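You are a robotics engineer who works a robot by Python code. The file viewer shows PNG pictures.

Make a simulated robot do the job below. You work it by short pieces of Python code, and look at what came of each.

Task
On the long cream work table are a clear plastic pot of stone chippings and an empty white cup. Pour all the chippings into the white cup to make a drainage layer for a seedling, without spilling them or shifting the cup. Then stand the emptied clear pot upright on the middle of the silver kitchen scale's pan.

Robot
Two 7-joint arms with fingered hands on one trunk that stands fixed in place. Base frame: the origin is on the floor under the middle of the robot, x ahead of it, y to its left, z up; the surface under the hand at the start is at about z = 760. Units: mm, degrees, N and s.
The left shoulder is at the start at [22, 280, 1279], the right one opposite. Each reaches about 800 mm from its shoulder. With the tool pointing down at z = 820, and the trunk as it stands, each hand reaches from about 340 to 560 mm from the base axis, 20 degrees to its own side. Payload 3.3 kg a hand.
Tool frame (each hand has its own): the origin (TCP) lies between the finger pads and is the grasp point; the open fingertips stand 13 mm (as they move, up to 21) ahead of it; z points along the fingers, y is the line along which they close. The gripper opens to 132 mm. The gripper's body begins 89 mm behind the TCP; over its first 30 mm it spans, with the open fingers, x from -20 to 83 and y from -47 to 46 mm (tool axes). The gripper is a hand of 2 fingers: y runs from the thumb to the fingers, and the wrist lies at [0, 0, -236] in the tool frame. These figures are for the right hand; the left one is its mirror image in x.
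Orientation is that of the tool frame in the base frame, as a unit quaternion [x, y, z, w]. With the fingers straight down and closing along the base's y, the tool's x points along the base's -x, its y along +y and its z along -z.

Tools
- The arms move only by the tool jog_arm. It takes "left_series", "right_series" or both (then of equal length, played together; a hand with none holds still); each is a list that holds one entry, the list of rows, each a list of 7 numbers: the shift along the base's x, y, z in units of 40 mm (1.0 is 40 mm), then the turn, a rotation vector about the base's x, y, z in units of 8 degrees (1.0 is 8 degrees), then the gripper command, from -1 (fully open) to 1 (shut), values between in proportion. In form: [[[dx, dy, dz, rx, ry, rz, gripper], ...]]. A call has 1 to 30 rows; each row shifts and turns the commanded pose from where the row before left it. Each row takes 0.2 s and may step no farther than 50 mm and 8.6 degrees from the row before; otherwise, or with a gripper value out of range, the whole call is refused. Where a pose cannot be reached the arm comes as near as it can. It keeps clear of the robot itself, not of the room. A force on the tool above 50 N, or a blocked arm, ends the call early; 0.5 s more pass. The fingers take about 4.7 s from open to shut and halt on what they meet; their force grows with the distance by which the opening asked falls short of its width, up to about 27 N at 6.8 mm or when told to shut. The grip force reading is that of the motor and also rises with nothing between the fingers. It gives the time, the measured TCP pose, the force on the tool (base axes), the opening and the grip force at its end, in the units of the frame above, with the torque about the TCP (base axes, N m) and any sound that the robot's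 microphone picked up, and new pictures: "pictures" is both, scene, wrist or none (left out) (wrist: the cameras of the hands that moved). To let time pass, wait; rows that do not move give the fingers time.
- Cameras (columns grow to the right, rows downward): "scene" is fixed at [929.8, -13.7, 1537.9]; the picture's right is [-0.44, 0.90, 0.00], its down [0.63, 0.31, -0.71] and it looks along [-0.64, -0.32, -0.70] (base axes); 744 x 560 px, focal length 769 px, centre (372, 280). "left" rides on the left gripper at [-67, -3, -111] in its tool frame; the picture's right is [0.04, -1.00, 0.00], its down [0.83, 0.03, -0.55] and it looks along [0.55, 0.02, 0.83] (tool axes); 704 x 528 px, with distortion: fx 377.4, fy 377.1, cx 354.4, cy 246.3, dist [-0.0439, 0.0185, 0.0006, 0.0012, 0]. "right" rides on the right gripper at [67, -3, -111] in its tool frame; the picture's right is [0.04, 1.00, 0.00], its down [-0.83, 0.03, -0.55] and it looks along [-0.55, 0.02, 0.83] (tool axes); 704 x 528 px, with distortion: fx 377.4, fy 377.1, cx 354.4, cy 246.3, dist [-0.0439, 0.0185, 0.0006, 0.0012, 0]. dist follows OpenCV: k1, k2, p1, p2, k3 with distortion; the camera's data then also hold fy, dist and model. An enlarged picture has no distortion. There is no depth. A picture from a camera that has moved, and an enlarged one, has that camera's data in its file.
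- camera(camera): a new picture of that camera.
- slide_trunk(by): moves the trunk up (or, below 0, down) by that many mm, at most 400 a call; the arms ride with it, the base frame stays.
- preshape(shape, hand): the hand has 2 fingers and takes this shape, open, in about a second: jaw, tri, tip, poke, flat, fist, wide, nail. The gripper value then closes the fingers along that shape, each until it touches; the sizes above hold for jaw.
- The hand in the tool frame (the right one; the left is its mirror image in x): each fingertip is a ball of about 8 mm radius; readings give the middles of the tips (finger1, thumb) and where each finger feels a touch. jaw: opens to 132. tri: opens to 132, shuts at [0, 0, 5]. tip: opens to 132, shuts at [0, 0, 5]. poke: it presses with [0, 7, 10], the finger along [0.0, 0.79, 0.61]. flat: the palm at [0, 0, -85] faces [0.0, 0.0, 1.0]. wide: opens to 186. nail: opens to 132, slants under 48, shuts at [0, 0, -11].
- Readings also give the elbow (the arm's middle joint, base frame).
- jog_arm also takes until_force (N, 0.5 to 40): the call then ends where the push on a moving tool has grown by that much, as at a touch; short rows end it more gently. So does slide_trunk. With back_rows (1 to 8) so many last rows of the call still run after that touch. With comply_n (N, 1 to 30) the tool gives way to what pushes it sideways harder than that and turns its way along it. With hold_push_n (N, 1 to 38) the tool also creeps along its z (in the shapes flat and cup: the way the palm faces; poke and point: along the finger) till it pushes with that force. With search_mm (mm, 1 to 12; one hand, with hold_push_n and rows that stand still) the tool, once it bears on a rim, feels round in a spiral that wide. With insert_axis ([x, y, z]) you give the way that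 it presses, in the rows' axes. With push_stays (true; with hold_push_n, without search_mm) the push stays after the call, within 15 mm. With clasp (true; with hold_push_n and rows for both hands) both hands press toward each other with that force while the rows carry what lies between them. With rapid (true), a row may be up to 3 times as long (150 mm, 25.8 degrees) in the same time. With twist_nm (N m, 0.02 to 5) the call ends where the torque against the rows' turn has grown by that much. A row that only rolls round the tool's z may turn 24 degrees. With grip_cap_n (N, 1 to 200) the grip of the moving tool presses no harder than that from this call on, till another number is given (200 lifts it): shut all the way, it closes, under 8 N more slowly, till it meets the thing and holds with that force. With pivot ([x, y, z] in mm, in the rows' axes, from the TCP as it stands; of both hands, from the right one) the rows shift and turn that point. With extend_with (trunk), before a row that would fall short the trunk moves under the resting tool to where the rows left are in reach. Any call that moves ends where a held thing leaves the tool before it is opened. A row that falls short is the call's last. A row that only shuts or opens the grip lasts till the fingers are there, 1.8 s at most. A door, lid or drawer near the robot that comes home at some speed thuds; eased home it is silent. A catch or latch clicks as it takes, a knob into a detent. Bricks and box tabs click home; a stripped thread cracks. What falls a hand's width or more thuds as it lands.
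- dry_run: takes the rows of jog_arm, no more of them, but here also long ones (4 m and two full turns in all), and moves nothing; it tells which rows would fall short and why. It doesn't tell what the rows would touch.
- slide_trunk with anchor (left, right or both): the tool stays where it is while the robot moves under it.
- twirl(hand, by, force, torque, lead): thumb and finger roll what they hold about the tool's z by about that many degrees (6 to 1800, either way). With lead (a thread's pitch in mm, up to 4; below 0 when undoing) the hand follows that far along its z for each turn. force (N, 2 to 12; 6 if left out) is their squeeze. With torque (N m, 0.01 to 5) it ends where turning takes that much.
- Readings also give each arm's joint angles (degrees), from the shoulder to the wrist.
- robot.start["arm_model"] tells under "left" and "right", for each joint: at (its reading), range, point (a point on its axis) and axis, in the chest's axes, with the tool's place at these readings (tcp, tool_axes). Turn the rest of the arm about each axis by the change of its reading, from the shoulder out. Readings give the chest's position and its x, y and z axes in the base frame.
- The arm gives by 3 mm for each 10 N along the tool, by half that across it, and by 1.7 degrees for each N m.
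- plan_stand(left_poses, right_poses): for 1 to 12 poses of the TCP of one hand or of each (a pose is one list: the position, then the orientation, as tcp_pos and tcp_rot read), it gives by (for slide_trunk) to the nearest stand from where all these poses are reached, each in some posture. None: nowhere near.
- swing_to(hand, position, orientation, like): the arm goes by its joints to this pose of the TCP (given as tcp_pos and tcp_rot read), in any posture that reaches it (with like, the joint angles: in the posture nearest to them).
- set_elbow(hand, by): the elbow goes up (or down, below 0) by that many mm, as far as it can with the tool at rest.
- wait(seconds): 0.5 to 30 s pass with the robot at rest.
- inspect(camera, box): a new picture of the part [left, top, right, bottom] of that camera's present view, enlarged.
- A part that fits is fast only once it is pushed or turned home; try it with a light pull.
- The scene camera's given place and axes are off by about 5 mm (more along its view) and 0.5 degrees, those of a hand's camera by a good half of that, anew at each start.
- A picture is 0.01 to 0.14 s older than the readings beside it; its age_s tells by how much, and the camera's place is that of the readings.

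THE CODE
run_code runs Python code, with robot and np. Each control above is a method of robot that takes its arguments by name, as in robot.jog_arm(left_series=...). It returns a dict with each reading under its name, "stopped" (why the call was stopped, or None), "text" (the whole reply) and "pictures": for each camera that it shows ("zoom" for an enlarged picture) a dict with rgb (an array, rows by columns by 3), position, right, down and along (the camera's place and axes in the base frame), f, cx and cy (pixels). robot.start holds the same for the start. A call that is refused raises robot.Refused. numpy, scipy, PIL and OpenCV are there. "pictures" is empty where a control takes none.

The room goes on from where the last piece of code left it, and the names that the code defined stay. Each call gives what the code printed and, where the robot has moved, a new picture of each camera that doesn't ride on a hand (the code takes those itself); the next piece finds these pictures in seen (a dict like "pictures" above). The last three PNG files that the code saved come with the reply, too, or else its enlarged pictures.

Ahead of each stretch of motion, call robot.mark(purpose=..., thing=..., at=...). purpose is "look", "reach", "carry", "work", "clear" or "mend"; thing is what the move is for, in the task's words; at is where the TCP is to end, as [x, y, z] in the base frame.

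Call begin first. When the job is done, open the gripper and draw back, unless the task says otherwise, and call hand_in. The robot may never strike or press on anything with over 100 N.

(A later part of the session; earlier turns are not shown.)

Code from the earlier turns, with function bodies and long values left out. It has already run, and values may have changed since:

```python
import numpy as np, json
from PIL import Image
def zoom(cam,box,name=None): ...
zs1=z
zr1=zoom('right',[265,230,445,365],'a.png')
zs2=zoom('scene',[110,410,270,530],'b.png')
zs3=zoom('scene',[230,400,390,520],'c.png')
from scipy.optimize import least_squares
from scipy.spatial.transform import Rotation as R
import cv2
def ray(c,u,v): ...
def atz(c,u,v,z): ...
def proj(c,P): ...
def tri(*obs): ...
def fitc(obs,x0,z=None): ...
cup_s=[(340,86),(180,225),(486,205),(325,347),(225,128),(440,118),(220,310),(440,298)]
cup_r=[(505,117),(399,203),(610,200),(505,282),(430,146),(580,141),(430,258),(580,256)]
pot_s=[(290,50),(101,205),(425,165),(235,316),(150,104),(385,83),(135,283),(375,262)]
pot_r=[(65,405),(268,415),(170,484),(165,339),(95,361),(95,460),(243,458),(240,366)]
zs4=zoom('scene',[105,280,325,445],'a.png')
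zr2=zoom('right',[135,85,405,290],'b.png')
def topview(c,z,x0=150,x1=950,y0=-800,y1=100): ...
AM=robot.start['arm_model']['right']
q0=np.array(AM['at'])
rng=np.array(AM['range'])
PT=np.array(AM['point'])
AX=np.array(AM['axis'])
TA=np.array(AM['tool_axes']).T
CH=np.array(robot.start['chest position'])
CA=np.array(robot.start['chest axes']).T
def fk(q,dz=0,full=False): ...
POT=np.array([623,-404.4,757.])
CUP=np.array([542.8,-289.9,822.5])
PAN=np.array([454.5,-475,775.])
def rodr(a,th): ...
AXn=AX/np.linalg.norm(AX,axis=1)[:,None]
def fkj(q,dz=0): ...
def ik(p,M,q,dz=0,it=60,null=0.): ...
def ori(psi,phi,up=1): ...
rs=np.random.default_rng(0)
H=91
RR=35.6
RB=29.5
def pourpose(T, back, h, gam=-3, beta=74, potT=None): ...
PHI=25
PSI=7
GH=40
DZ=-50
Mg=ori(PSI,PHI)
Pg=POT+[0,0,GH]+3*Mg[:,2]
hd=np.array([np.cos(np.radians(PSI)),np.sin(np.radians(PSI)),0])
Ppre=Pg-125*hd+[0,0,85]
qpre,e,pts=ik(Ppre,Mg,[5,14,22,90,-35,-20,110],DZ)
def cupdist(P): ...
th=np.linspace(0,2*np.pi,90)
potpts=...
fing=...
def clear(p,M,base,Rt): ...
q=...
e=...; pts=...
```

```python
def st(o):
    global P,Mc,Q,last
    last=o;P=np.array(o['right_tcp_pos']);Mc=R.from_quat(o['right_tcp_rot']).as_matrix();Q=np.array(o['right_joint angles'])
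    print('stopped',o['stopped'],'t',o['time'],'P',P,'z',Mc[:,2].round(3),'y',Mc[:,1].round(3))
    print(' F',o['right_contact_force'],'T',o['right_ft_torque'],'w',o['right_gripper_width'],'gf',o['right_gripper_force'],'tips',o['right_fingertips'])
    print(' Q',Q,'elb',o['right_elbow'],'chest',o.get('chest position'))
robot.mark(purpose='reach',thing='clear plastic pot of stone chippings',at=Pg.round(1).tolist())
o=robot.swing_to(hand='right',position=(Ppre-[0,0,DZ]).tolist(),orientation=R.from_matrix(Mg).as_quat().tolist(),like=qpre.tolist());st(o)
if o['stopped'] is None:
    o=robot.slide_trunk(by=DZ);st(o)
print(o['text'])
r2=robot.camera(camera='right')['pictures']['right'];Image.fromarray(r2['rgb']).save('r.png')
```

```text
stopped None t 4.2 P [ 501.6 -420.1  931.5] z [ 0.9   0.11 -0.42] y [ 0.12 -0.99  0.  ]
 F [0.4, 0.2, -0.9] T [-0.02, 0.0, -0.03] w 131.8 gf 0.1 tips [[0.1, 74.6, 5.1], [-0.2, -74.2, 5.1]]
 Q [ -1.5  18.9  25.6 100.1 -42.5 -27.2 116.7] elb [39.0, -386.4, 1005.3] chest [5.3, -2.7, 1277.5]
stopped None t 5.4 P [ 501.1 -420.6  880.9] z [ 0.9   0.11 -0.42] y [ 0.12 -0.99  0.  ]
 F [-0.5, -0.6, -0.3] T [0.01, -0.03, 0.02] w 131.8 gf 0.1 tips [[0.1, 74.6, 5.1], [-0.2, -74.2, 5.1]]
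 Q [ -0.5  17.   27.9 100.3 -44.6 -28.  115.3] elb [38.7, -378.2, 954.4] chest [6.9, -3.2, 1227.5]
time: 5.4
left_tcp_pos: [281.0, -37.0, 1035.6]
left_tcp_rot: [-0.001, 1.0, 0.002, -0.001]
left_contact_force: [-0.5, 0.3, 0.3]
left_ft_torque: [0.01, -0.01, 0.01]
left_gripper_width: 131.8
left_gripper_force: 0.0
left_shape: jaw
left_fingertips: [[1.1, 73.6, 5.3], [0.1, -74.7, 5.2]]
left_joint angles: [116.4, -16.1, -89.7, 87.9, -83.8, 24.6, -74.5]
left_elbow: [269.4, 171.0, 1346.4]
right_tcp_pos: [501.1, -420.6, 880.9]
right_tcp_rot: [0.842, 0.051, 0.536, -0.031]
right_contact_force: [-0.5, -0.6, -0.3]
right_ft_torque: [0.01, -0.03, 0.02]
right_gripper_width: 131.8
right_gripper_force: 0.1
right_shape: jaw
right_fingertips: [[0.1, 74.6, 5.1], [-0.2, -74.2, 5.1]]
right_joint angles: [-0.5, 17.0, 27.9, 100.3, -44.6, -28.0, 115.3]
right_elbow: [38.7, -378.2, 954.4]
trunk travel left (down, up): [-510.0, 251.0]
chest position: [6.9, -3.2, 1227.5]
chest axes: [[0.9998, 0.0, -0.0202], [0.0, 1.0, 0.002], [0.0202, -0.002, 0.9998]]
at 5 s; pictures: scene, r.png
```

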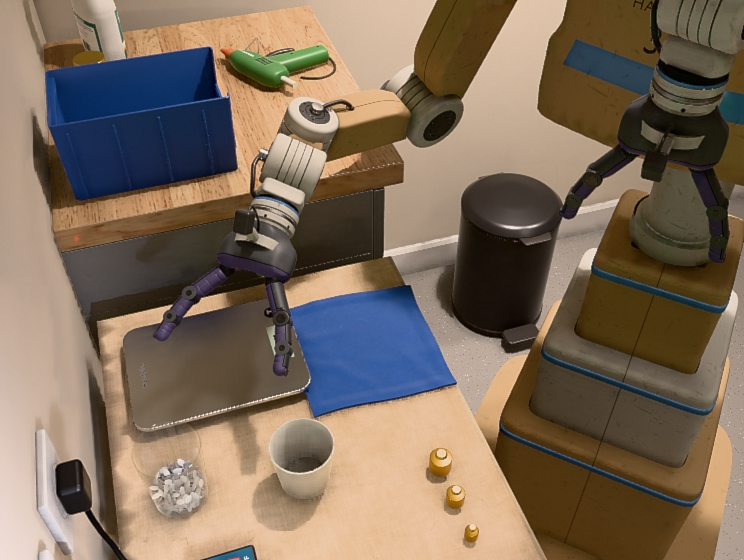

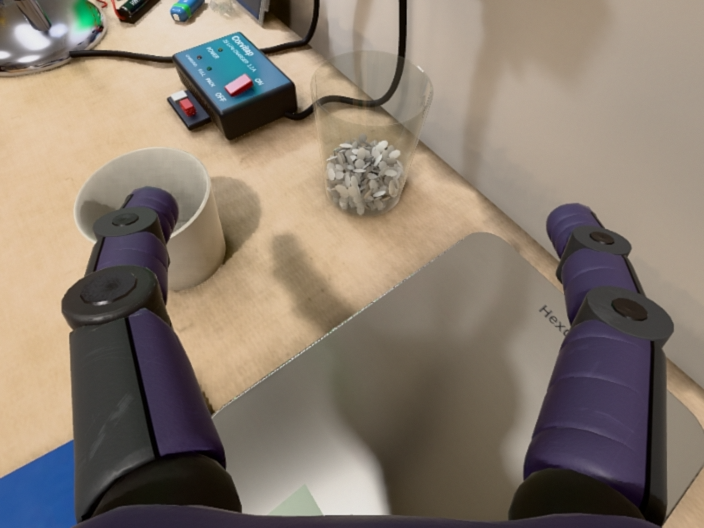

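```python
def circ(c,r_,Rt=np.eye(3),n=48):
    t=np.linspace(0,2*np.pi,n,endpoint=False);return np.array(c)+np.stack([r_*np.cos(t),r_*np.sin(t),0*t],1)@Rt.T
def overlay(c,sets,name):
    im=c['rgb'].copy()
    for S in sets:
        for u,v in proj(c,S): cv2.circle(im,(int(round(u)),int(round(v))),1,(255,0,0),-1)
    Image.fromarray(im).save(name)
cupsets=[circ(CUP,35.7),circ([CUP[0],CUP[1],757],28.5)]
potsets=[circ(POT,RB),circ(POT+[0,0,H],RR)]
za=zoom('right',[250,35,500,225]);overlay(za,potsets,'a.png')
zb=zoom('right',[40,130,270,300]);overlay(zb,cupsets,'b.png')
zc=zoom('scene',[130,250,330,400]);overlay(zc,[np.array(last['right_fingertips'])@Mc.T+P],'c.png')
```

```text
at 5 s; pictures: a.png, b.png, c.png
```

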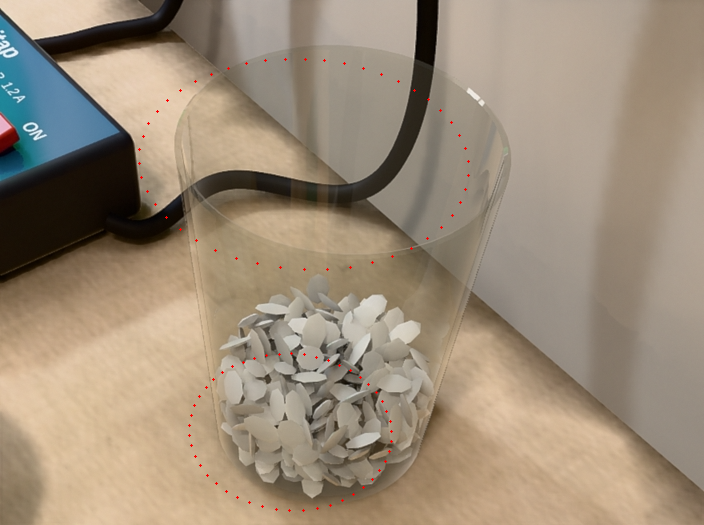

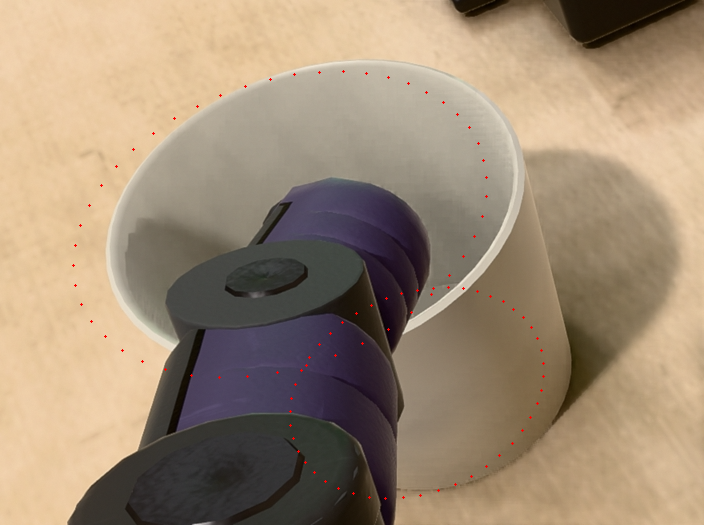

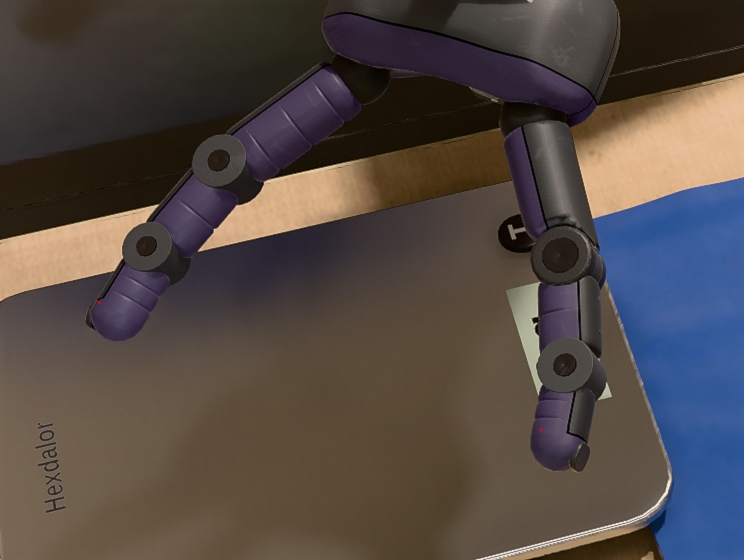

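```python
tipsW=np.array(last['right_fingertips'])@Mc.T+P
def sph(c,p,r_=8):
    d=p-c['position'];d/=np.linalg.norm(d);a=np.cross(d,[0,0,1.]);a/=np.linalg.norm(a);b=np.cross(d,a)
    return circ(p,r_,np.stack([a,b,d],1),24)
print(proj(zc,tipsW),proj(r2,tipsW))
zd=zoom('right',[100,160,220,250]);overlay(zd,[sph(zd,tipsW[1])],'a.png')
ze=zoom('right',[510,175,630,265]);overlay(ze,[sph(ze,tipsW[0])],'b.png')
Image.fromarray(np.hstack([np.array(Image.open('a.png'))[:500],np.array(Image.open('b.png'))[:500]])).save('a.png')
print(proj(zd,tipsW[1]),proj(ze,tipsW[0]))
zf=zoom('right',[150,20,320,150],'b.png')
overlay(zc,[sph(zc,t) for t in tipsW],'c.png')
```

```text
[[ 98.51 301.51]
 [540.93 428.74]] [[567.27 232.48]
 [152.1  218.67]]
[[309.63 342.46]] [[332.98 335.39]]
at 5 s; pictures: a.png, b.png, c.png
```

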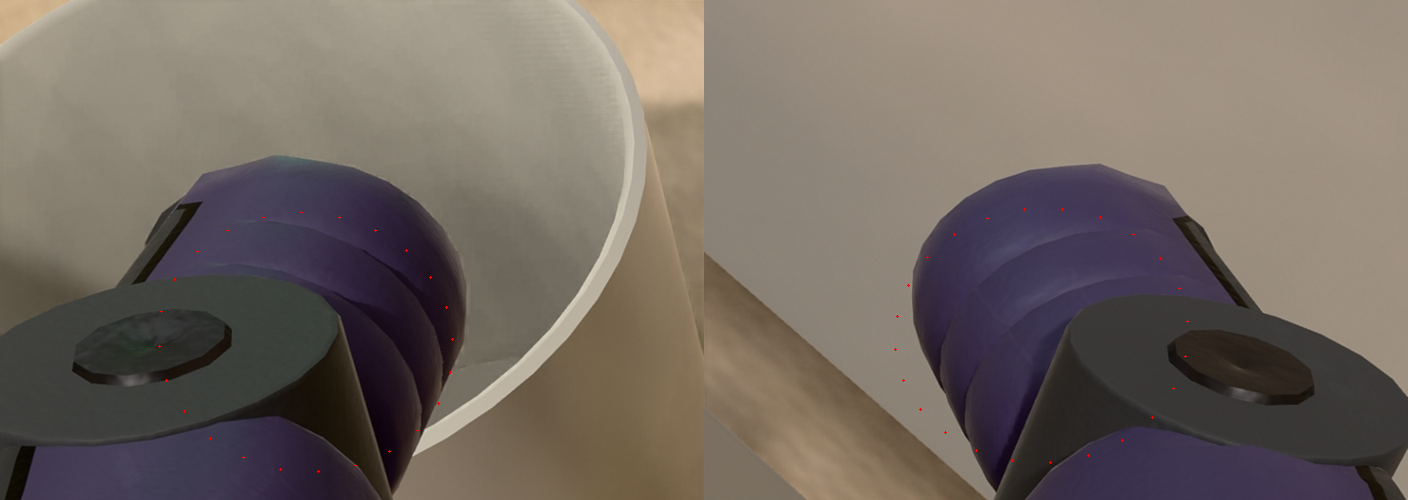

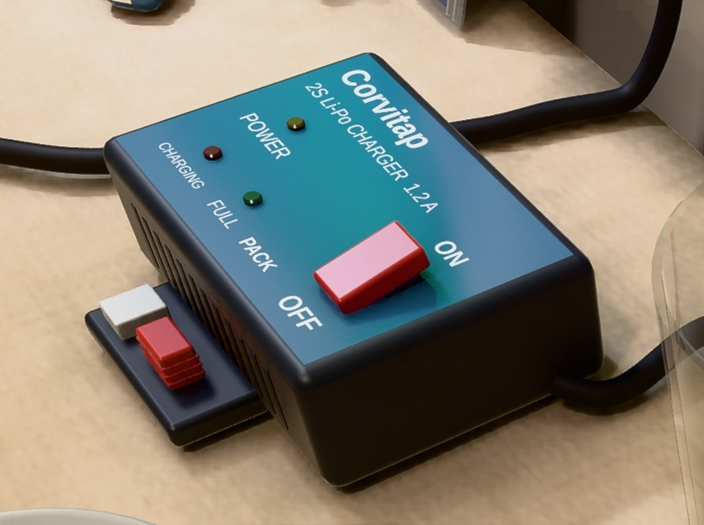

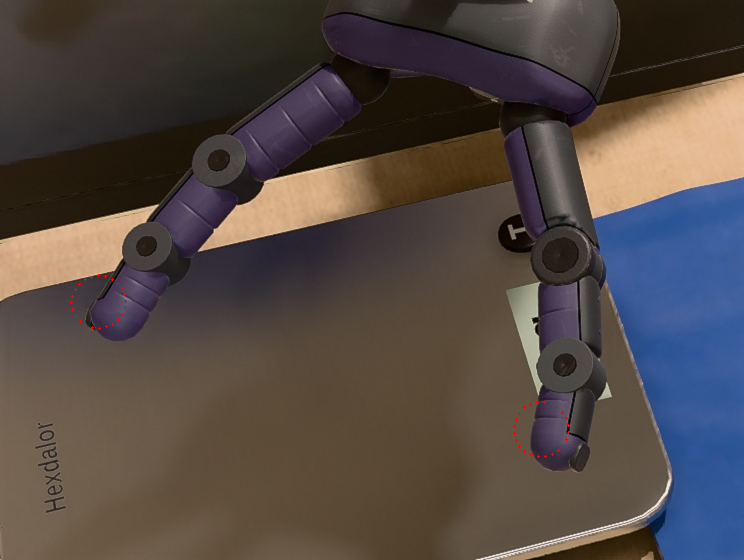

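```python
def corr(c,x):
    k=0 if abs(c['position'][2]-1537.9)<1 else 6
    B=np.stack([c['right'],c['down'],c['along']],1)
    B2=B@R.from_rotvec(np.radians(x[k+3:k+6])).as_matrix()
    d=dict(c);d['position']=c['position']+B@x[k:k+3];d['right'],d['down'],d['along']=B2.T;return d
pts_obs=[[(zs4,559,109),(zr2,338,101)],
 [(zs4,544,162),(zr2,365,157)],[(zs4,604,149),(zr2,398,123)],[(zs4,641,260),(zr2,492,213)],[(zs4,579,274),(zr2,459,245),(r2,305.5,485.5)],
 [(zs1,437,520),(zr1,475,358),(zf,305,363)],
 [(zr1,533,454),(zf,252,198)],[(zr1,562,479),(zf,212,152)],[(zr1,526,500),(zf,296,123)],
 [(zs4,134,360),(zr2,237,419),(r2,545,312)]]
circ_obs={'cuprim':[(zs3,cup_s),(zr1,cup_r),(zb,[(370,60),(107,258),(524,180),(200,122),(480,92),(480,280),(430,321),(135,318),(135,182),(290,74)])],
 'potrim':[(zs2,pot_s),(zr1,pot_r),(za,[(340,45),(175,138),(511,160),(340,256),(420,247),(240,62),(450,73),(230,222),(480,215)])],
 'potbase':[(zs2,[(320,502),(260,492),(225,462),(400,478),(445,425),(456,385)]),(zr1,[(185,189),(150,196),(125,218),(225,197),(255,220)]),(za,[(320,509),(250,489),(390,487),(220,445),(419,450)])],
 'cupbase':[(zs3,[(345,463),(290,452),(255,422),(410,447),(445,415)]),(zr1,[(490,30),(450,40),(425,62),(530,38),(555,58)]),(zb,[(420,491),(480,479),(535,444),(568,390)])]}
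known=[(zc,tipsW[0],116,313,5),(zc,tipsW[1],556,441,5),(zd,tipsW[1],322,318,18),(ze,tipsW[0],352,312,18)]
def res(x):
    out=list(x[:12]/np.array([3,3,5,.35,.35,.35,2,2,2,.25,.25,.25]))
    cx,cy,cz,cr,cb,px,py,pz,pr,pb,tz=x[12:23]
    cc={}
    def C(c):
        if id(c) not in cc: cc[id(c)]=corr(c,x)
        return cc[id(c)]
    for i,ob in enumerate(pts_obs):
        p=x[23+3*i:26+3*i]
        for c,u,v in ob:
            o_,d=ray(C(c),u,v);out+=list(np.cross(p-o_,d)/0.6)
    for k,(a,b,z_,r_) in dict(cuprim=(cx,cy,cz,cr),potrim=(px,py,pz,pr),potbase=(px,py,tz,pb),cupbase=(cx,cy,tz,cb)).items():
        for c,ps in circ_obs[k]:
            for u,v in ps: out.append((np.linalg.norm(atz(C(c),u,v,z_)[:2]-[a,b])-r_)/0.7)
    for c,p,u,v,sg in known: out+=list((proj(C(c),p)[0]-[u,v])/sg)
    return np.array(out)
x0=np.r_[np.zeros(12),543,-295,824,35.7,28.5,623,-410,850,35.6,29.5,758,np.concatenate([tri(*ob)[0] for ob in pts_obs])]
sol=least_squares(res,x0,loss='soft_l1');X=sol.x
print(X[:12]);print(X[12:23]);print(X[23:].reshape(-1,3));print(np.abs(sol.fun).max(),np.sqrt((sol.fun**2).mean()),sol.fun[-8:])
print(np.sqrt(np.diag(np.linalg.inv(sol.jac.T@sol.jac)))[12:23])
```

```text
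[-0.81 -0.06  1.72  0.25 -0.24 -0.04 -1.75  0.69  0.99 -0.08 -0.41  0.05]
[ 542.36 -295.29  825.17   35.57   27.79  622.11 -409.29  850.97   35.46   29.64  759.75]
[[ 353.91 -457.68  780.15]
 [ 379.66 -448.36  778.63]
 [ 363.19 -431.55  778.44]
 [ 405.11 -389.58  777.63]
 [ 421.83 -406.37  778.41]
 [ 652.74 -293.38  791.8 ]
 [ 701.01 -265.81  793.86]
 [ 715.02 -252.04  794.3 ]
 [ 729.93 -265.7   793.55]
 [ 529.   -530.89  778.33]]
4.947030500429909 0.7357150174874555 [-0.82  0.15 -0.3   0.15  1.46  0.6   2.14  0.41]
[0.73 0.46 0.93 0.2  0.48 0.83 0.5  0.92 0.2  0.42 1.31]
at 5 s; pictures: none, as the robot has not moved
```

```python
POT=np.array([622.1,-409.3,759.8]);CUP=np.array([542.4,-295.3,825.2]);H=91.2;RR=35.5;RB=29.6
Pg=POT+[0,0,GH+1]+3*Mg[:,2]
def rows_from(poses,g,P0=None,M0=None):
    p0=P.copy() if P0 is None else P0;m0=Mc.copy() if M0 is None else M0;rows=[]
    for i,(p,m) in enumerate(poses):
        gi=g[i] if hasattr(g,'__len__') else g
        rows.append([*((p-p0)/40).tolist(),*(np.degrees(R.from_matrix(m@m0.T).as_rotvec())/8).tolist(),float(gi)]);p0,m0=p,m
    return rows
def slerp(A,B,t): return R.from_rotvec(R.from_matrix(B@A.T).as_rotvec()*t).as_matrix()@A
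def ease(n): t=np.arange(1,n+1)/n;return t*t*(3-2*t)
c1=Pg-60*Mg[:,2]
poses=[((1-t)**2*P+2*t*(1-t)*c1+t*t*Pg,slerp(Mc,Mg,t)) for t in ease(12)]
rows=rows_from(poses,1-96/66)
d=robot.dry_run(right_series=[rows]);print(d['text'])
robot.mark(purpose='reach',thing='clear plastic pot of stone chippings',at=Pg.round(1).tolist())
o=robot.jog_arm(right_series=[rows],pictures='wrist');st(o);print(Pg)
r3=o['pictures']['right'];potsets=[circ(POT,RB),circ(POT+[0,0,H],RR)];cupsets=[circ(CUP,35.6),circ([CUP[0],CUP[1],759.8],27.8)]
overlay(corr(r3,X),potsets+cupsets,'r.png')
zoom('scene',[90,360,350,555],'a.png');
```

```text
every row is in reach
right fingertips at the last pose, as now bent (base frame): [[639.0, -480.0, 797.0], [621.0, -334.0, 798.0]]
stopped None t 8.1 P [ 626.6 -407.8  800.4] z [ 0.9   0.11 -0.42] y [ 0.12 -0.99 -0.  ]
 F [-0.2, -0.8, -0.9] T [-0.03, -0.02, 0.0] w 92.4 gf 0.2 tips [[-0.1, 56.2, 5.0], [-0.2, -55.7, 4.0]]
 Q [ 27.1  16.3  14.1  47.8 -28.3  -9.9  91. ] elb [168.7, -369.2, 990.4] chest [9.3, -2.7, 1227.8]
[ 624.8  -408.97  799.53]
at 8 s; pictures: scene, r.png, a.png
```

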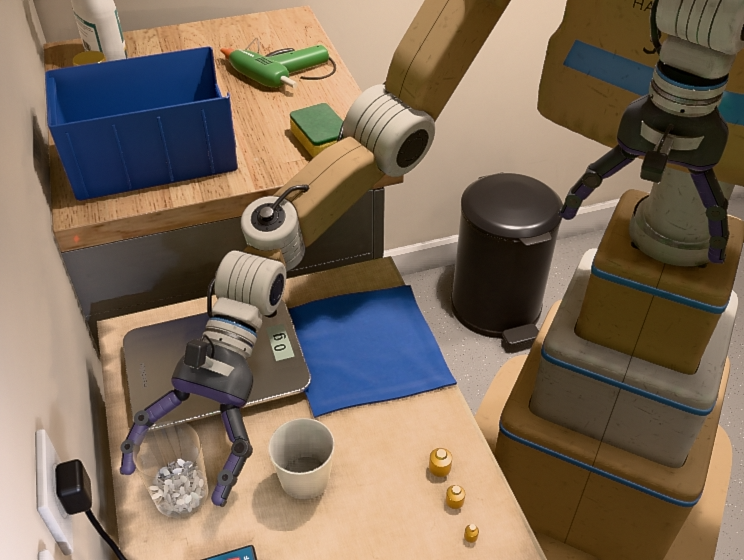

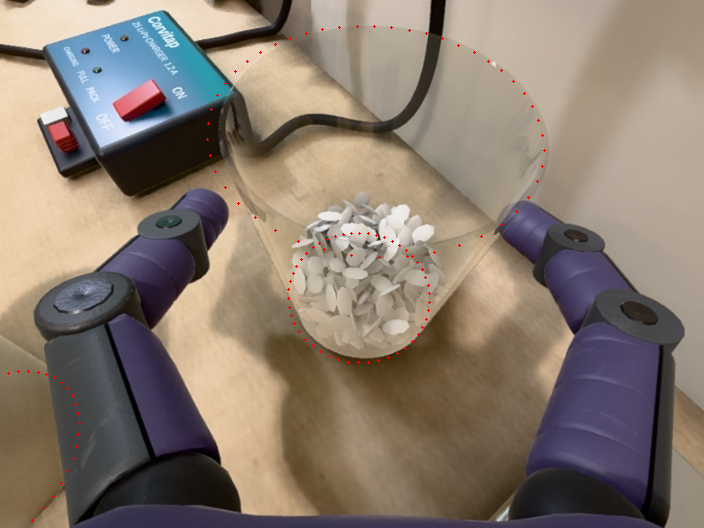

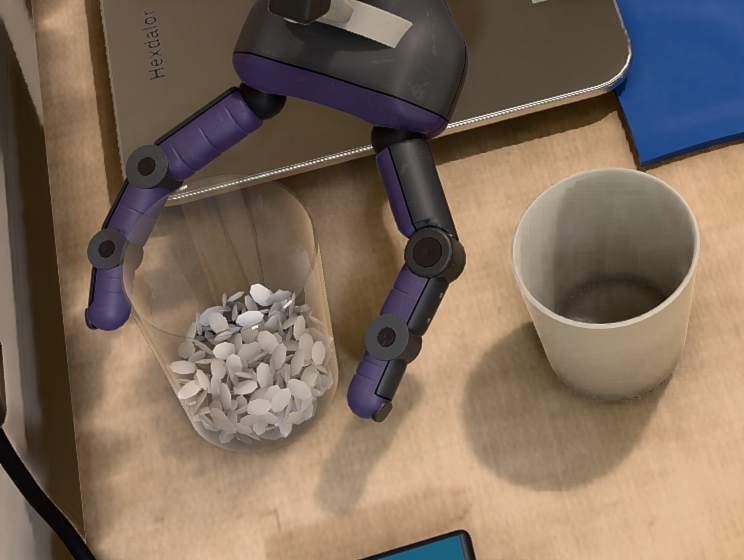

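```python
robot.mark(purpose='reach',thing='clear plastic pot of stone chippings',at=P.round(1).tolist())
o=robot.jog_arm(right_series=[[[-0.04,-0.03,0,0,0,0,1],[0,0,0,0,0,0,1]]],grip_cap_n=12,pictures='wrist');st(o)
print([ln for ln in o['text'].split('\n') if 'touch' in ln or 'sound' in ln or 'feel' in ln])
r4=o['pictures']['right'];overlay(corr(r4,X),potsets+cupsets,'r.png')
zoom('scene',[90,360,350,555],'a.png');
```

```text
stopped None t 9.0 P [ 623.  -408.   798.7] z [ 0.9   0.12 -0.42] y [ 0.12 -0.99 -0.  ]
 F [-0.3, 0.1, 0.1] T [0.04, 0.02, 0.01] w 79.7 gf 0.1 tips [[0.4, 45.6, 4.7], [-0.3, -49.4, 4.3]]
 Q [ 26.5  16.3  14.3  48.6 -28.5 -10.2  91.3] elb [170.3, -370.7, 990.1] chest [9.2, -2.7, 1227.8]
[]
at 9 s; pictures: scene, r.png, a.png
```

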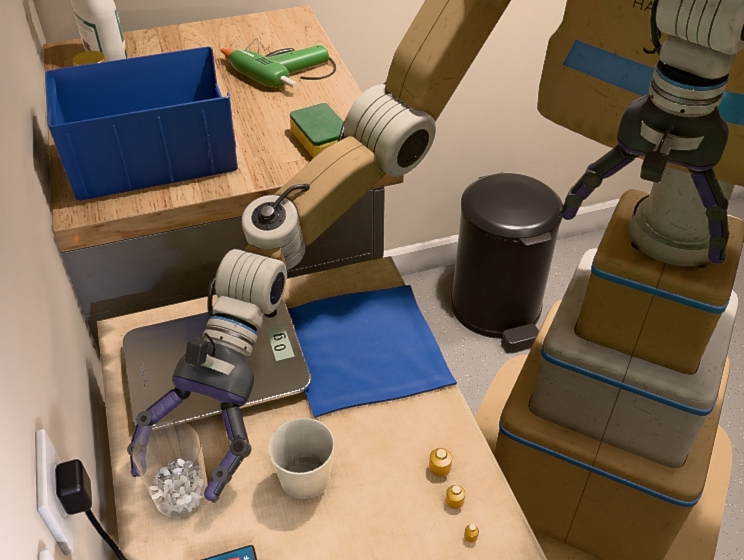

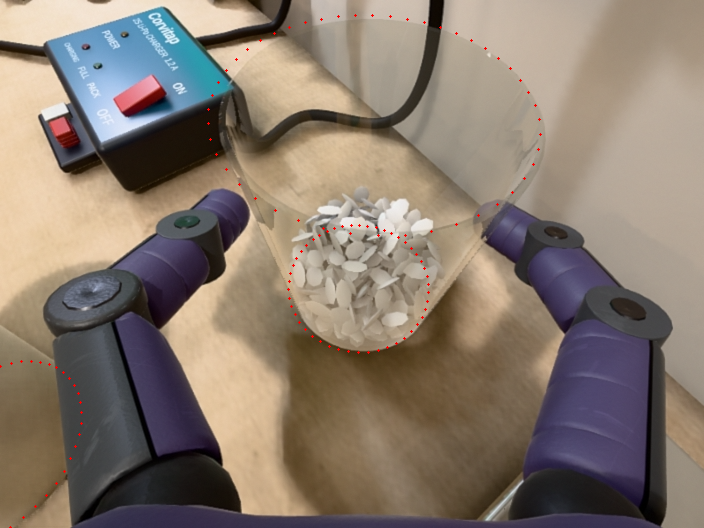

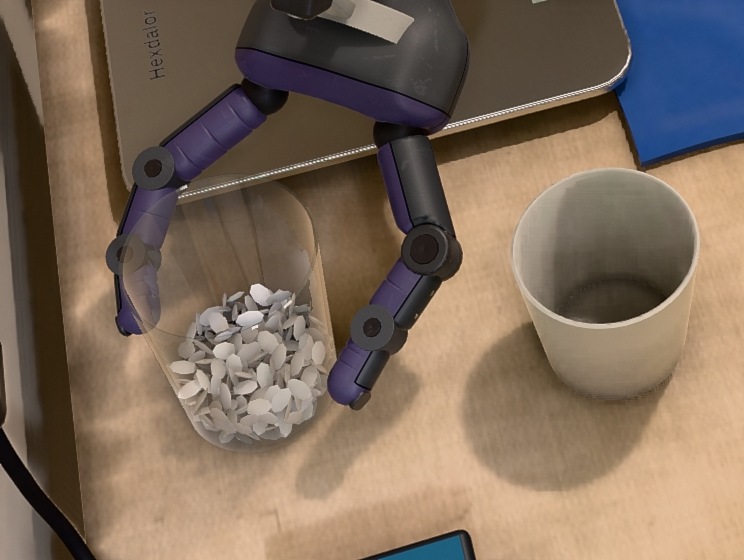

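```python
o=robot.jog_arm(right_series=[[[0,0,0,0,0,0,1]]*4],grip_cap_n=12,pictures='wrist');st(o)
print(o['text'])
r4=o['pictures']['right'];overlay(corr(r4,X),potsets+cupsets,'r.png')
z_=zoom('scene',[90,360,350,555]);overlay(corr(z_,X),potsets+cupsets,'a.png')
```

```text
stopped None t 10.6 P [ 623.  -407.9  798.7] z [ 0.9   0.11 -0.42] y [ 0.12 -0.99 -0.  ]
 F [0.3, 0.5, -0.2] T [0.0, 0.0, 0.0] w 57.1 gf 11.4 tips [[-0.4, 34.9, 4.7], [-0.7, -38.8, 3.3]]
 Q [ 26.5  16.3  14.3  48.6 -28.5 -10.2  91.3] elb [170.3, -370.7, 990.1] chest [9.3, -2.8, 1227.8]
time: 10.6
left_tcp_pos: [281.3, -37.2, 1035.1]
left_tcp_rot: [-0.001, 1.0, 0.002, -0.001]
left_contact_force: [-0.1, -0.3, -0.3]
left_mean force: [-0.17, 0.18, -0.09]
left_ft_torque: [0.02, 0.04, -0.03]
left_gripper_width: 131.8
left_gripper_force: 0.0
left_shape: jaw
left_fingertips: [[1.1, 73.6, 5.3], [0.1, -74.7, 5.2]]
left_joint angles: [116.4, -16.2, -89.6, 88.0, -83.8, 24.5, -74.3]
left_elbow: [269.4, 171.0, 1346.4]
right_tcp_pos: [623.0, -407.9, 798.7]
right_tcp_rot: [0.842, 0.052, 0.536, -0.034]
right_contact_force: [0.3, 0.5, -0.2]
right_mean force: [-0.16, -0.07, 0.09]
right_ft_torque: [0.0, 0.0, 0.0]
right_gripper_width: 57.1
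right_gripper_force: 11.4
right_shape: jaw
right_fingertips: [[-0.4, 34.9, 4.7], [-0.7, -38.8, 3.3]]
right_touch: [[0.6, 30.5, 3.5], [-0.4, -33.0, 1.9]]
right_joint angles: [26.5, 16.3, 14.3, 48.6, -28.5, -10.2, 91.3]
right_elbow: [170.3, -370.7, 990.1]
right joints allow a turn about the tool's z of: [250.0, -360.0]
trunk travel left (down, up): [-510.0, 251.0]
chest position: [9.3, -2.8, 1227.8]
chest axes: [[0.9998, 0.0, -0.0211], [0.0, 1.0, 0.002], [0.0211, -0.002, 0.9998]]
at 11 s; pictures: scene, r.png, a.png
```

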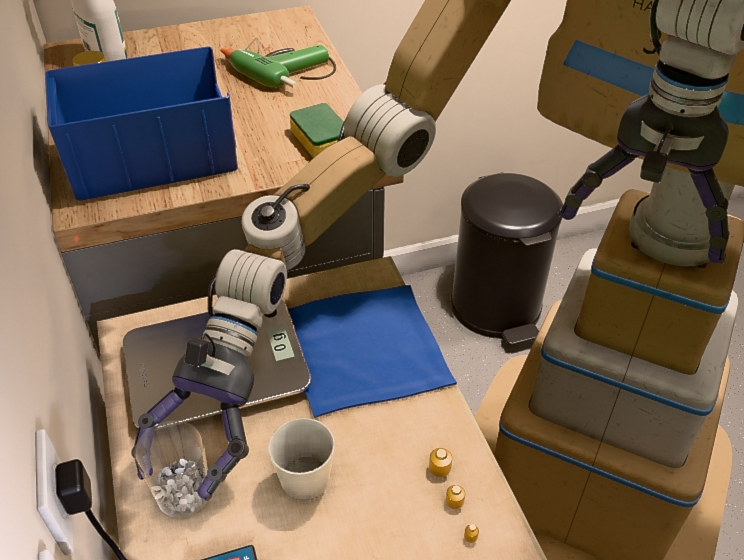

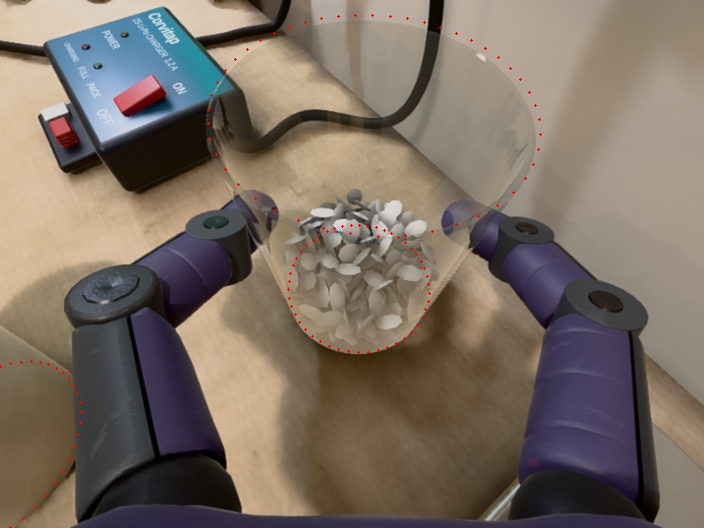

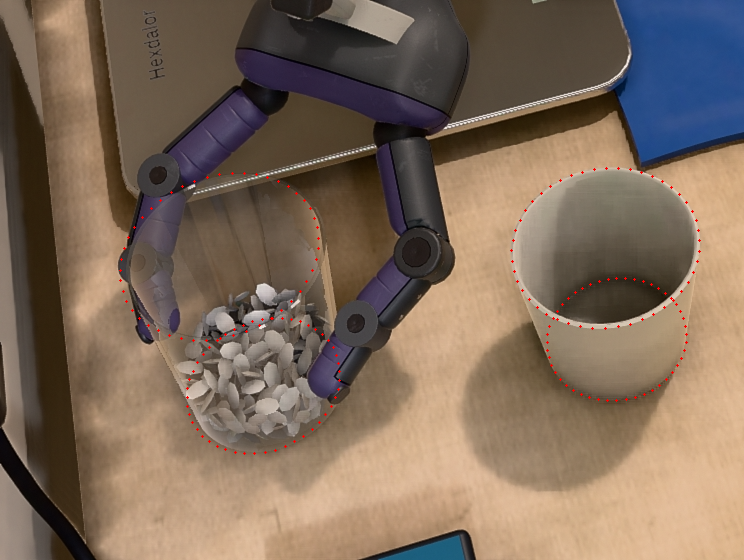

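```python
for a,b in [((420,249),(111,288)),((356,323),(214,222)),((158,174),(604,299))]:
    p,e=tri((corr(z_,X),*a),(corr(r4,X),*b));print(Mc.T@(p-P),e)
Pgr=P.copy();Mgr=Mc.copy()
potT=Mgr.T@(POT-Pgr);print(potT);potT[1]=-1.0
fing=np.vstack([np.linspace([0,sg*a[0],a[1]],[0,sg*b[0],b[1]],10) for sg in (1,-1) for a,b in [((39,6),(52,-21)),((52,-21),(61,-52)),((61,-52),(34,-95))]])
def cupdist(P_):
    r_=np.linalg.norm(P_[:,:2]-CUP[:2],axis=1);X_=np.stack([r_,P_[:,2]],1)
    a=np.array([27.2,760]);b=np.array([34.8,CUP[2]-.8]);t=np.clip((X_-a)@(b-a)/((b-a)@(b-a)),0,1)
    return np.linalg.norm(X_-a-t[:,None]*(b-a),axis=1)-0.8
for gam,beta in [(5,72),(8,65)]:
  q=Q.copy()
  for T,back,h in [(15,45,78),(30,34,68),(45,26,54),(60,19,37),(70,15,26),(80,12,16),(90,10,10),(100,9,6),(115,8,3),(135,6,2),(145,6,2)]:
    p,M,base,Rt=pourpose(T,back,h,gam=gam,beta=beta,potT=potT);q,e,pts=ik(p,M,q,DZ);print(T,p.round(),q.round(),round(e,4),pts[3].round(),pts[5].round(),[float(c) for c in clear(p,M,base,Rt)])
```

```text
[ 10.27 -56.45 -47.29] [np.float64(1.5), np.float64(1.5)]
[  9.68 -42.99 -15.5 ] [np.float64(0.7), np.float64(0.7)]
[ 11.28  54.02 -45.76] [np.float64(0.0), np.float64(0.0)]
[-35.7    1.34  15.49]
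15 [ 552. -388.  862.] [ 12.  24.  16.  82. -46. -24.  97.] 0.0009 [ 101. -404.  976.] [ 352. -444.  976.] [34.2, 20.7, 139.7, 67.0]
30 [ 552. -386.  866.] [  9.  23.  10.  91. -34. -33.  85.] 0.0 [  89. -397.  969.] [ 349. -411.  986.] [36.8, 18.9, 129.6, 75.0]
45 [ 551. -383.  868.] [  7.  22.   1.  96. -16. -39.  68.] 0.0 [  79. -390.  964.] [ 346. -377.  985.] [34.6, 17.6, 114.8, 83.0]
60 [ 551. -377.  867.] [  6.  22. -11.  97.   8. -41.  46.] 0.0 [  77. -383.  961.] [ 343. -342.  975.] [26.1, 15.6, 94.8, 90.0]
70 [ 550. -371.  867.] [  8.  21. -20.  95.  23. -39.  32.] 0.0003 [  82. -377.  959.] [ 341. -318.  964.] [19.3, 15.0, 80.7, 96.0]
80 [ 550. -365.  868.] [  9.  20. -28.  92.  36. -35.  20.] 0.0004 [  89. -366.  957.] [ 339. -296.  950.] [13.4, 14.7, 67.2, 103.0]
90 [ 549. -357.  871.] [ 11.  18. -34.  88.  46. -31.   9.] 0.0004 [  97. -354.  956.] [ 338. -275.  938.] [11.6, 14.8, 57.6, 114.0]
100 [ 548. -349.  876.] [ 13.  15. -38.  84.  54. -25.  -1.] 0.0003 [ 104. -341.  955.] [ 336. -257.  924.] [11.9, 15.2, 50.2, 125.0]
115 [ 547. -335.  883.] [ 15.  12. -44.  75.  62. -16. -11.] 0.0008 [ 115. -321.  954.] [ 334. -235.  901.] [15.3, 16.8, 43.0, 142.0]
135 [ 545. -313.  890.] [ 19.   6. -50.  58.  70.  -3. -19.] 0.0 [ 130. -289.  957.] [ 332. -213.  866.] [13.1, 20.9, 40.1, 160.0]
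145 [ 544. -302.  891.] [ 21.   2. -51.  47.  72.   4. -21.] 0.0005 [ 140. -268.  961.] [ 332. -208.  847.] [11.7, 23.7, 39.9, 165.0]
15 [ 557. -387.  862.] [ 20.  30.  13.  69. -56. -17.  95.] 0.0006 [ 132. -430. 1003.] [ 373. -475.  982.] [34.2, 21.9, 143.6, 67.0]
30 [ 556. -386.  866.] [ 16.  29.   9.  82. -48. -28.  89.] 0.0 [ 116. -423.  992.] [ 368. -441.  998.] [36.7, 20.3, 134.2, 75.0]
45 [ 556. -383.  868.] [ 12.  28.   2.  91. -34. -38.  77.] 0.0 [ 103. -417.  983.] [ 363. -403. 1002.] [34.6, 20.3, 120.1, 83.0]
60 [ 555. -377.  867.] [ 10.  28.  -9.  96. -12. -45.  58.] 0.0 [  93. -412.  977.] [ 357. -363.  996.] [26.1, 19.2, 100.8, 90.0]
70 [ 554. -371.  867.] [ 11.  28. -20.  97.   7. -47.  43.] 0.0009 [  94. -410.  977.] [ 353. -336.  987.] [19.3, 18.3, 86.8, 96.0]
80 [ 553. -364.  868.] [ 13.  28. -32.  95.  27. -46.  28.] 0.0 [ 103. -404.  977.] [ 350. -309.  974.] [13.3, 17.6, 73.1, 103.0]
90 [ 552. -357.  871.] [ 16.  26. -42.  92.  43. -44.  15.] 0.0003 [ 115. -393.  975.] [ 346. -285.  962.] [11.5, 17.4, 63.0, 114.0]
100 [ 551. -349.  876.] [ 19.  23. -49.  87.  56. -40.   3.] 0.0006 [ 126. -377.  973.] [ 343. -263.  948.] [11.9, 17.8, 55.0, 125.0]
115 [ 549. -335.  883.] [ 22.  18. -58.  78.  68. -32. -10.] 0.0 [ 139. -349.  969.] [ 339. -234.  923.] [15.3, 19.7, 47.0, 142.0]
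135 [ 546. -312.  890.] [ 24.  10. -64.  60.  77. -20. -19.] 0.0 [ 150. -306.  967.] [ 335. -206.  883.] [13.1, 24.1, 42.9, 160.0]
145 [ 545. -302.  891.] [ 25.   5. -66.  47.  79. -14. -20.] 0.0005 [ 155. -279.  968.] [ 334. -198.  861.] [11.7, 26.9, 42.3, 165.0]
at 11 s; pictures: none, as the robot has not moved
```

```python
from scipy.interpolate import PchipInterpolator as PC
GAM=5;BETA=72
tab=np.array([(15,45,78),(30,34,68),(45,26,54),(60,19,37),(70,15,26),(80,12,16),(90,10,10),(100,9,6),(115,8,3),(135,6,2),(150,6,2)],float)
fb=PC(tab[:,0],tab[:,1]);fh=PC(tab[:,0],tab[:,2])
def pp(T): return pourpose(T,float(fb(T)),float(fh(T)),GAM,BETA,potT)
pE,ME,_,_=pp(60)
poses=[];info=[]
for t in ease(20):
    c1=P+[0,0,60];c2=pE+[15,-20,3]
    p=(1-t)**3*P+3*t*(1-t)**2*c1+3*t*t*(1-t)*c2+t**3*pE
    u=np.clip((t-0.15)/0.85,0,1)**1.4
    M=slerp(Mc,ME,u);poses.append((p,M));Rt=M@Mgr.T;base=p+M@potT
    info.append([*clear(p,M,base,Rt)[:2],(potpts@Rt.T+base)[:,2].min()])
print(np.array(info).T.round())
rows=rows_from(poses,1);print(np.linalg.norm(np.array(rows)[:,3:6],axis=1).max()*8)
d=robot.dry_run(right_series=[rows]);print(d['text'])
assert np.array(info)[:,:2].min()>10
robot.mark(purpose='carry',thing='clear plastic pot of stone chippings',at=pE.round(1).tolist())
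o=robot.jog_arm(right_series=[rows],pictures='wrist');st(o);print(pE,np.degrees(R.from_matrix(Mc@ME.T).as_rotvec()))
def potnow():
    Rt=Mc@Mgr.T;base=P+Mc@potT;return [circ(base,RB,Rt),circ(base+Rt@[0,0,H],RR,Rt)]
r5=o['pictures']['right'];overlay(corr(r5,X),potnow()+cupsets,'r.png')
z_=zoom('scene',[150,330,390,510]);overlay(corr(z_,X),potnow()+cupsets,'a.png')
```

```text
[[ 68.  68.  68.  67.  66.  64.  62.  59.  56.  53.  50.  47.  44.  40.  37.  33.  30.  28.  26.  26.]
 [ 16.  16.  16.  18.  21.  24.  26.  26.  26.  24.  22.  20.  18.  16.  15.  15.  15.  15.  16.  16.]
 [761. 765. 770. 777. 784. 791. 798. 803. 807. 810. 813. 815. 816. 818. 819. 820. 820. 821. 822. 822.]]
5.947077024140743
every row is in reach
right fingertips at the last pose, as now bent (base frame): [[568.0, -395.0, 895.0], [541.0, -361.0, 834.0]]
stopped None t 14.9 P [ 551.8 -378.3  869. ] z [ 0.88 -0.15 -0.45] y [ 0.35 -0.45  0.82]
 F [-0.9, -0.8, -1.1] T [0.01, 0.01, 0.01] w 57.1 gf 12.4 tips [[-0.4, 34.9, 4.7], [-0.7, -38.8, 3.3]]
 Q [  6.6  23.9 -13.4  98.1   8.8 -41.4  48.4] elb [76.6, -391.1, 964.4] chest [7.5, -1.9, 1228.2]
[ 550.87 -377.23  867.34] [ 0.16 -0.07 -0.13]
at 15 s; pictures: scene, r.png, a.png
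```

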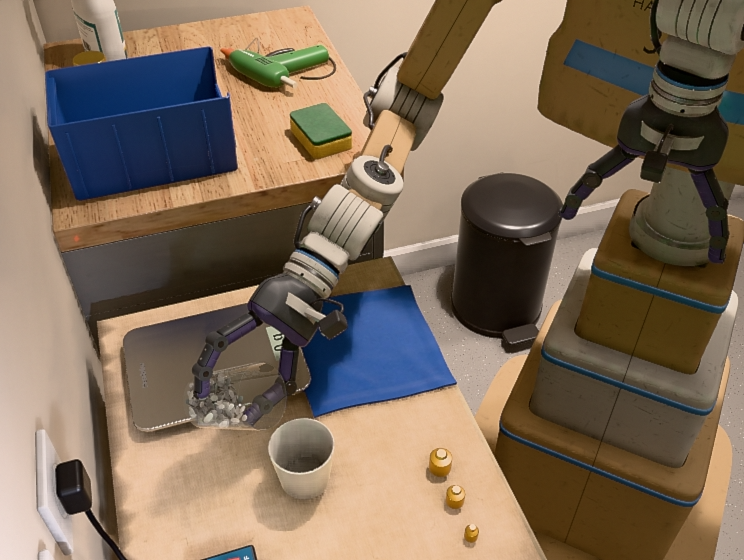

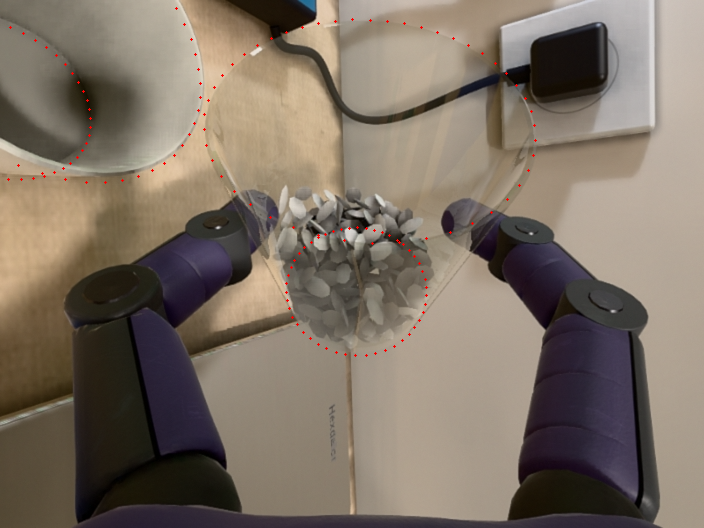

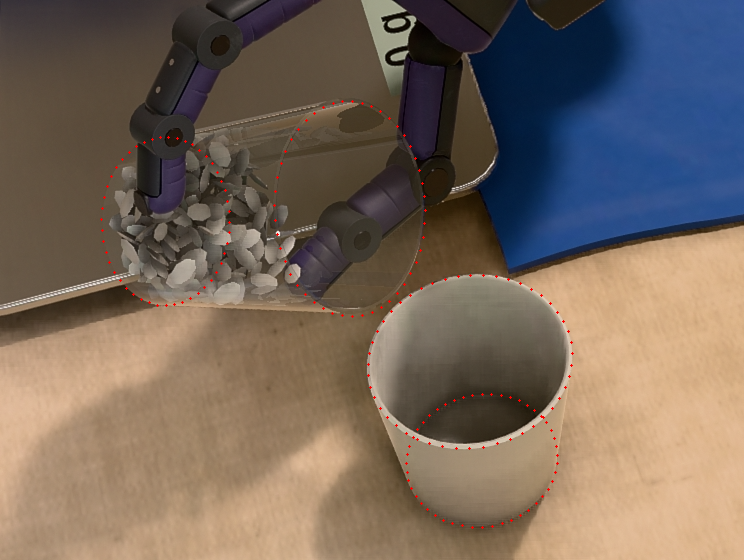

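```python
CUP=CUP+[0.6,0,0]
def lipinfo():
    Rt=Mc@Mgr.T;base=P+Mc@potT;rim=circ(base+Rt@[0,0,H],RR,Rt,720);L=rim[rim[:,2].argmin()]
    print('tilt',np.degrees(np.arccos(Rt[2,2])).round(1),'lip-cup',(L-CUP).round(1),'clear',[float(c) for c in clear(P,Mc,base,Rt)])
def pour(Ts):
    poses=[pp(T)[:2] for T in Ts];rows=rows_from(poses,1)
    d=robot.dry_run(right_series=[rows])
    if 'every row is in reach' not in d['text']: print(d['text']);return
    robot.mark(purpose='work',thing='pour the chippings into the white cup',at=poses[-1][0].round(1).tolist())
    o=robot.jog_arm(right_series=[rows],pictures='wrist');st(o);lipinfo()
    print([ln for ln in o['text'].split('\n') if 'touch' in ln or 'sound' in ln or 'hear' in ln])
    overlay(corr(o['pictures']['right'],X),potnow()[1:]+cupsets[:1],'r.png')
    z_=zoom('scene',[170,340,410,520]);overlay(corr(z_,X),potnow()[1:]+cupsets[:1],'a.png')
pour([61.5,64,67,70,73,76,78.5,80.5,82.5,84,85.2,86])
```

```text
stopped None t 17.8 P [ 550.7 -360.9  870.5] z [ 0.89 -0.33 -0.31] y [ 0.32 -0.04  0.95]
 F [0.5, 0.7, -1.0] T [-0.01, -0.01, -0.02] w 57.1 gf 11.7 tips [[-0.4, 34.9, 4.7], [-0.7, -38.8, 3.3]]
 Q [ 10.5  19.3 -32.3  91.4  43.6 -33.4  12.2] elb [92.4, -362.9, 955.6] chest [7.6, -1.6, 1228.2]
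tilt 86.3 lip-cup [  1.7 -11.4  12.6] clear [12.6, 15.5, 61.4, 110.0]
['right_touch: [[-0.2, 30.1, 4.3], [-0.7, -32.9, 2.3]]']
at 18 s; pictures: scene, r.png, a.png
```

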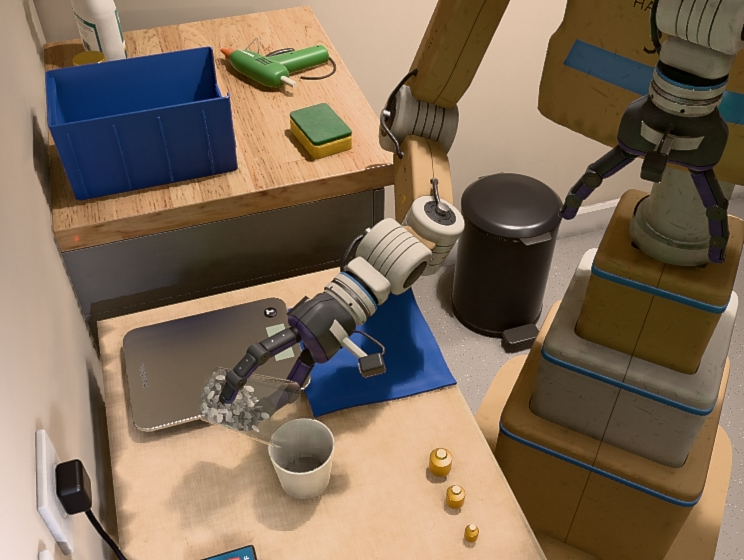

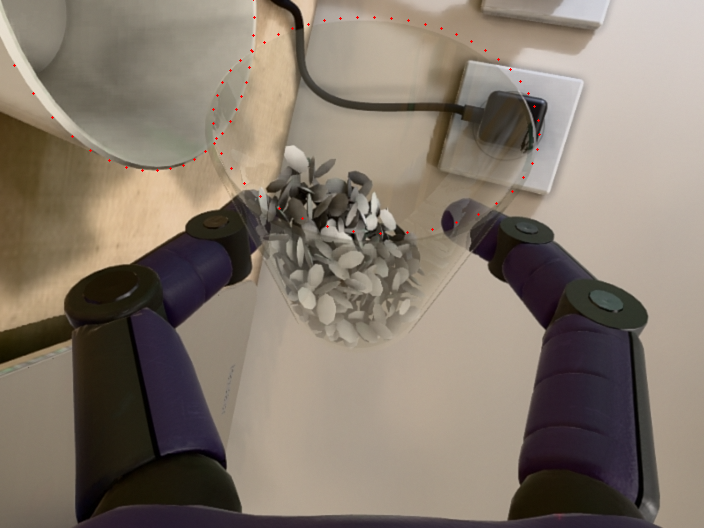

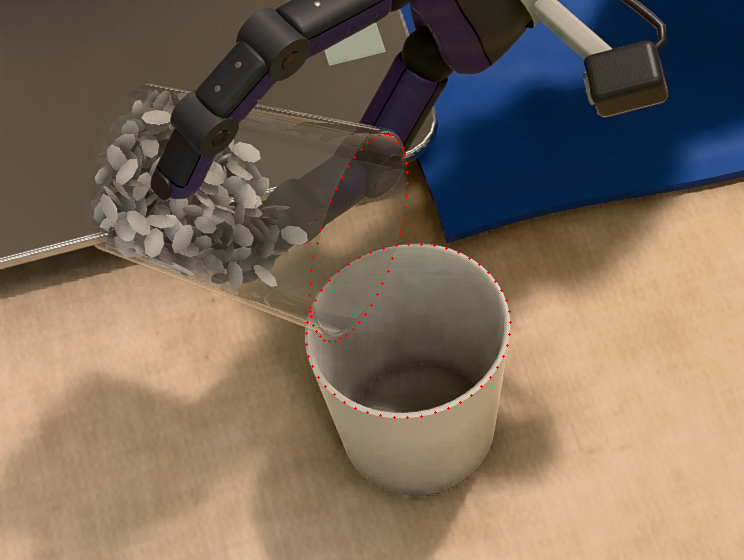

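```python
tab=np.array([(15,45,78),(30,34,68),(45,26,54),(60,19,37),(70,15,26),(80,12,16),(86,11.2,12),(92,11,7),(100,11,3),(110,11,0),(120,10.5,-1),(135,9,-1),(150,8,-1)],float)
fb=PC(tab[:,0],tab[:,1]);fh=PC(tab[:,0],tab[:,2])
CUP=CUP-[0.6,0,0]
for T in (90,95,100,105,110,120,130,140,150): print(T,[float(c) for c in clear(*pp(T))])
pour(np.linspace(86,104,16)[1:])
```

```text
90 [10.0, 15.5, 56.1, 112.0]
95 [8.7, 15.9, 51.1, 117.0]
100 [8.5, 16.2, 47.1, 122.0]
105 [8.7, 16.5, 43.9, 127.0]
110 [9.5, 16.8, 41.3, 133.0]
120 [11.9, 17.6, 38.4, 144.0]
130 [11.4, 19.0, 37.6, 153.0]
140 [10.2, 21.0, 38.1, 160.0]
150 [8.4, 23.1, 38.6, 164.0]
stopped None t 21.5 P [ 546.5 -348.   873.4] z [ 0.9  -0.4  -0.17] y [0.29 0.25 0.92]
 F [-0.1, -1.7, -1.1] T [-0.02, -0.01, 0.0] w 57.1 gf 11.8 tips [[-0.4, 34.9, 4.7], [-0.7, -38.8, 3.3]]
 Q [ 12.7  14.5 -39.7  82.5  56.6 -21.9  -3.8] elb [102.3, -335.8, 953.9] chest [7.4, -1.3, 1229.5]
tilt 103.7 lip-cup [ -0.8 -10.7   0.6] clear [7.7, 16.5, 45.3, 125.0]
['right_touch: [[-0.2, 29.5, 3.9], [0.4, -32.4, 1.9]]']
at 22 s; pictures: scene, r.png, a.png
```

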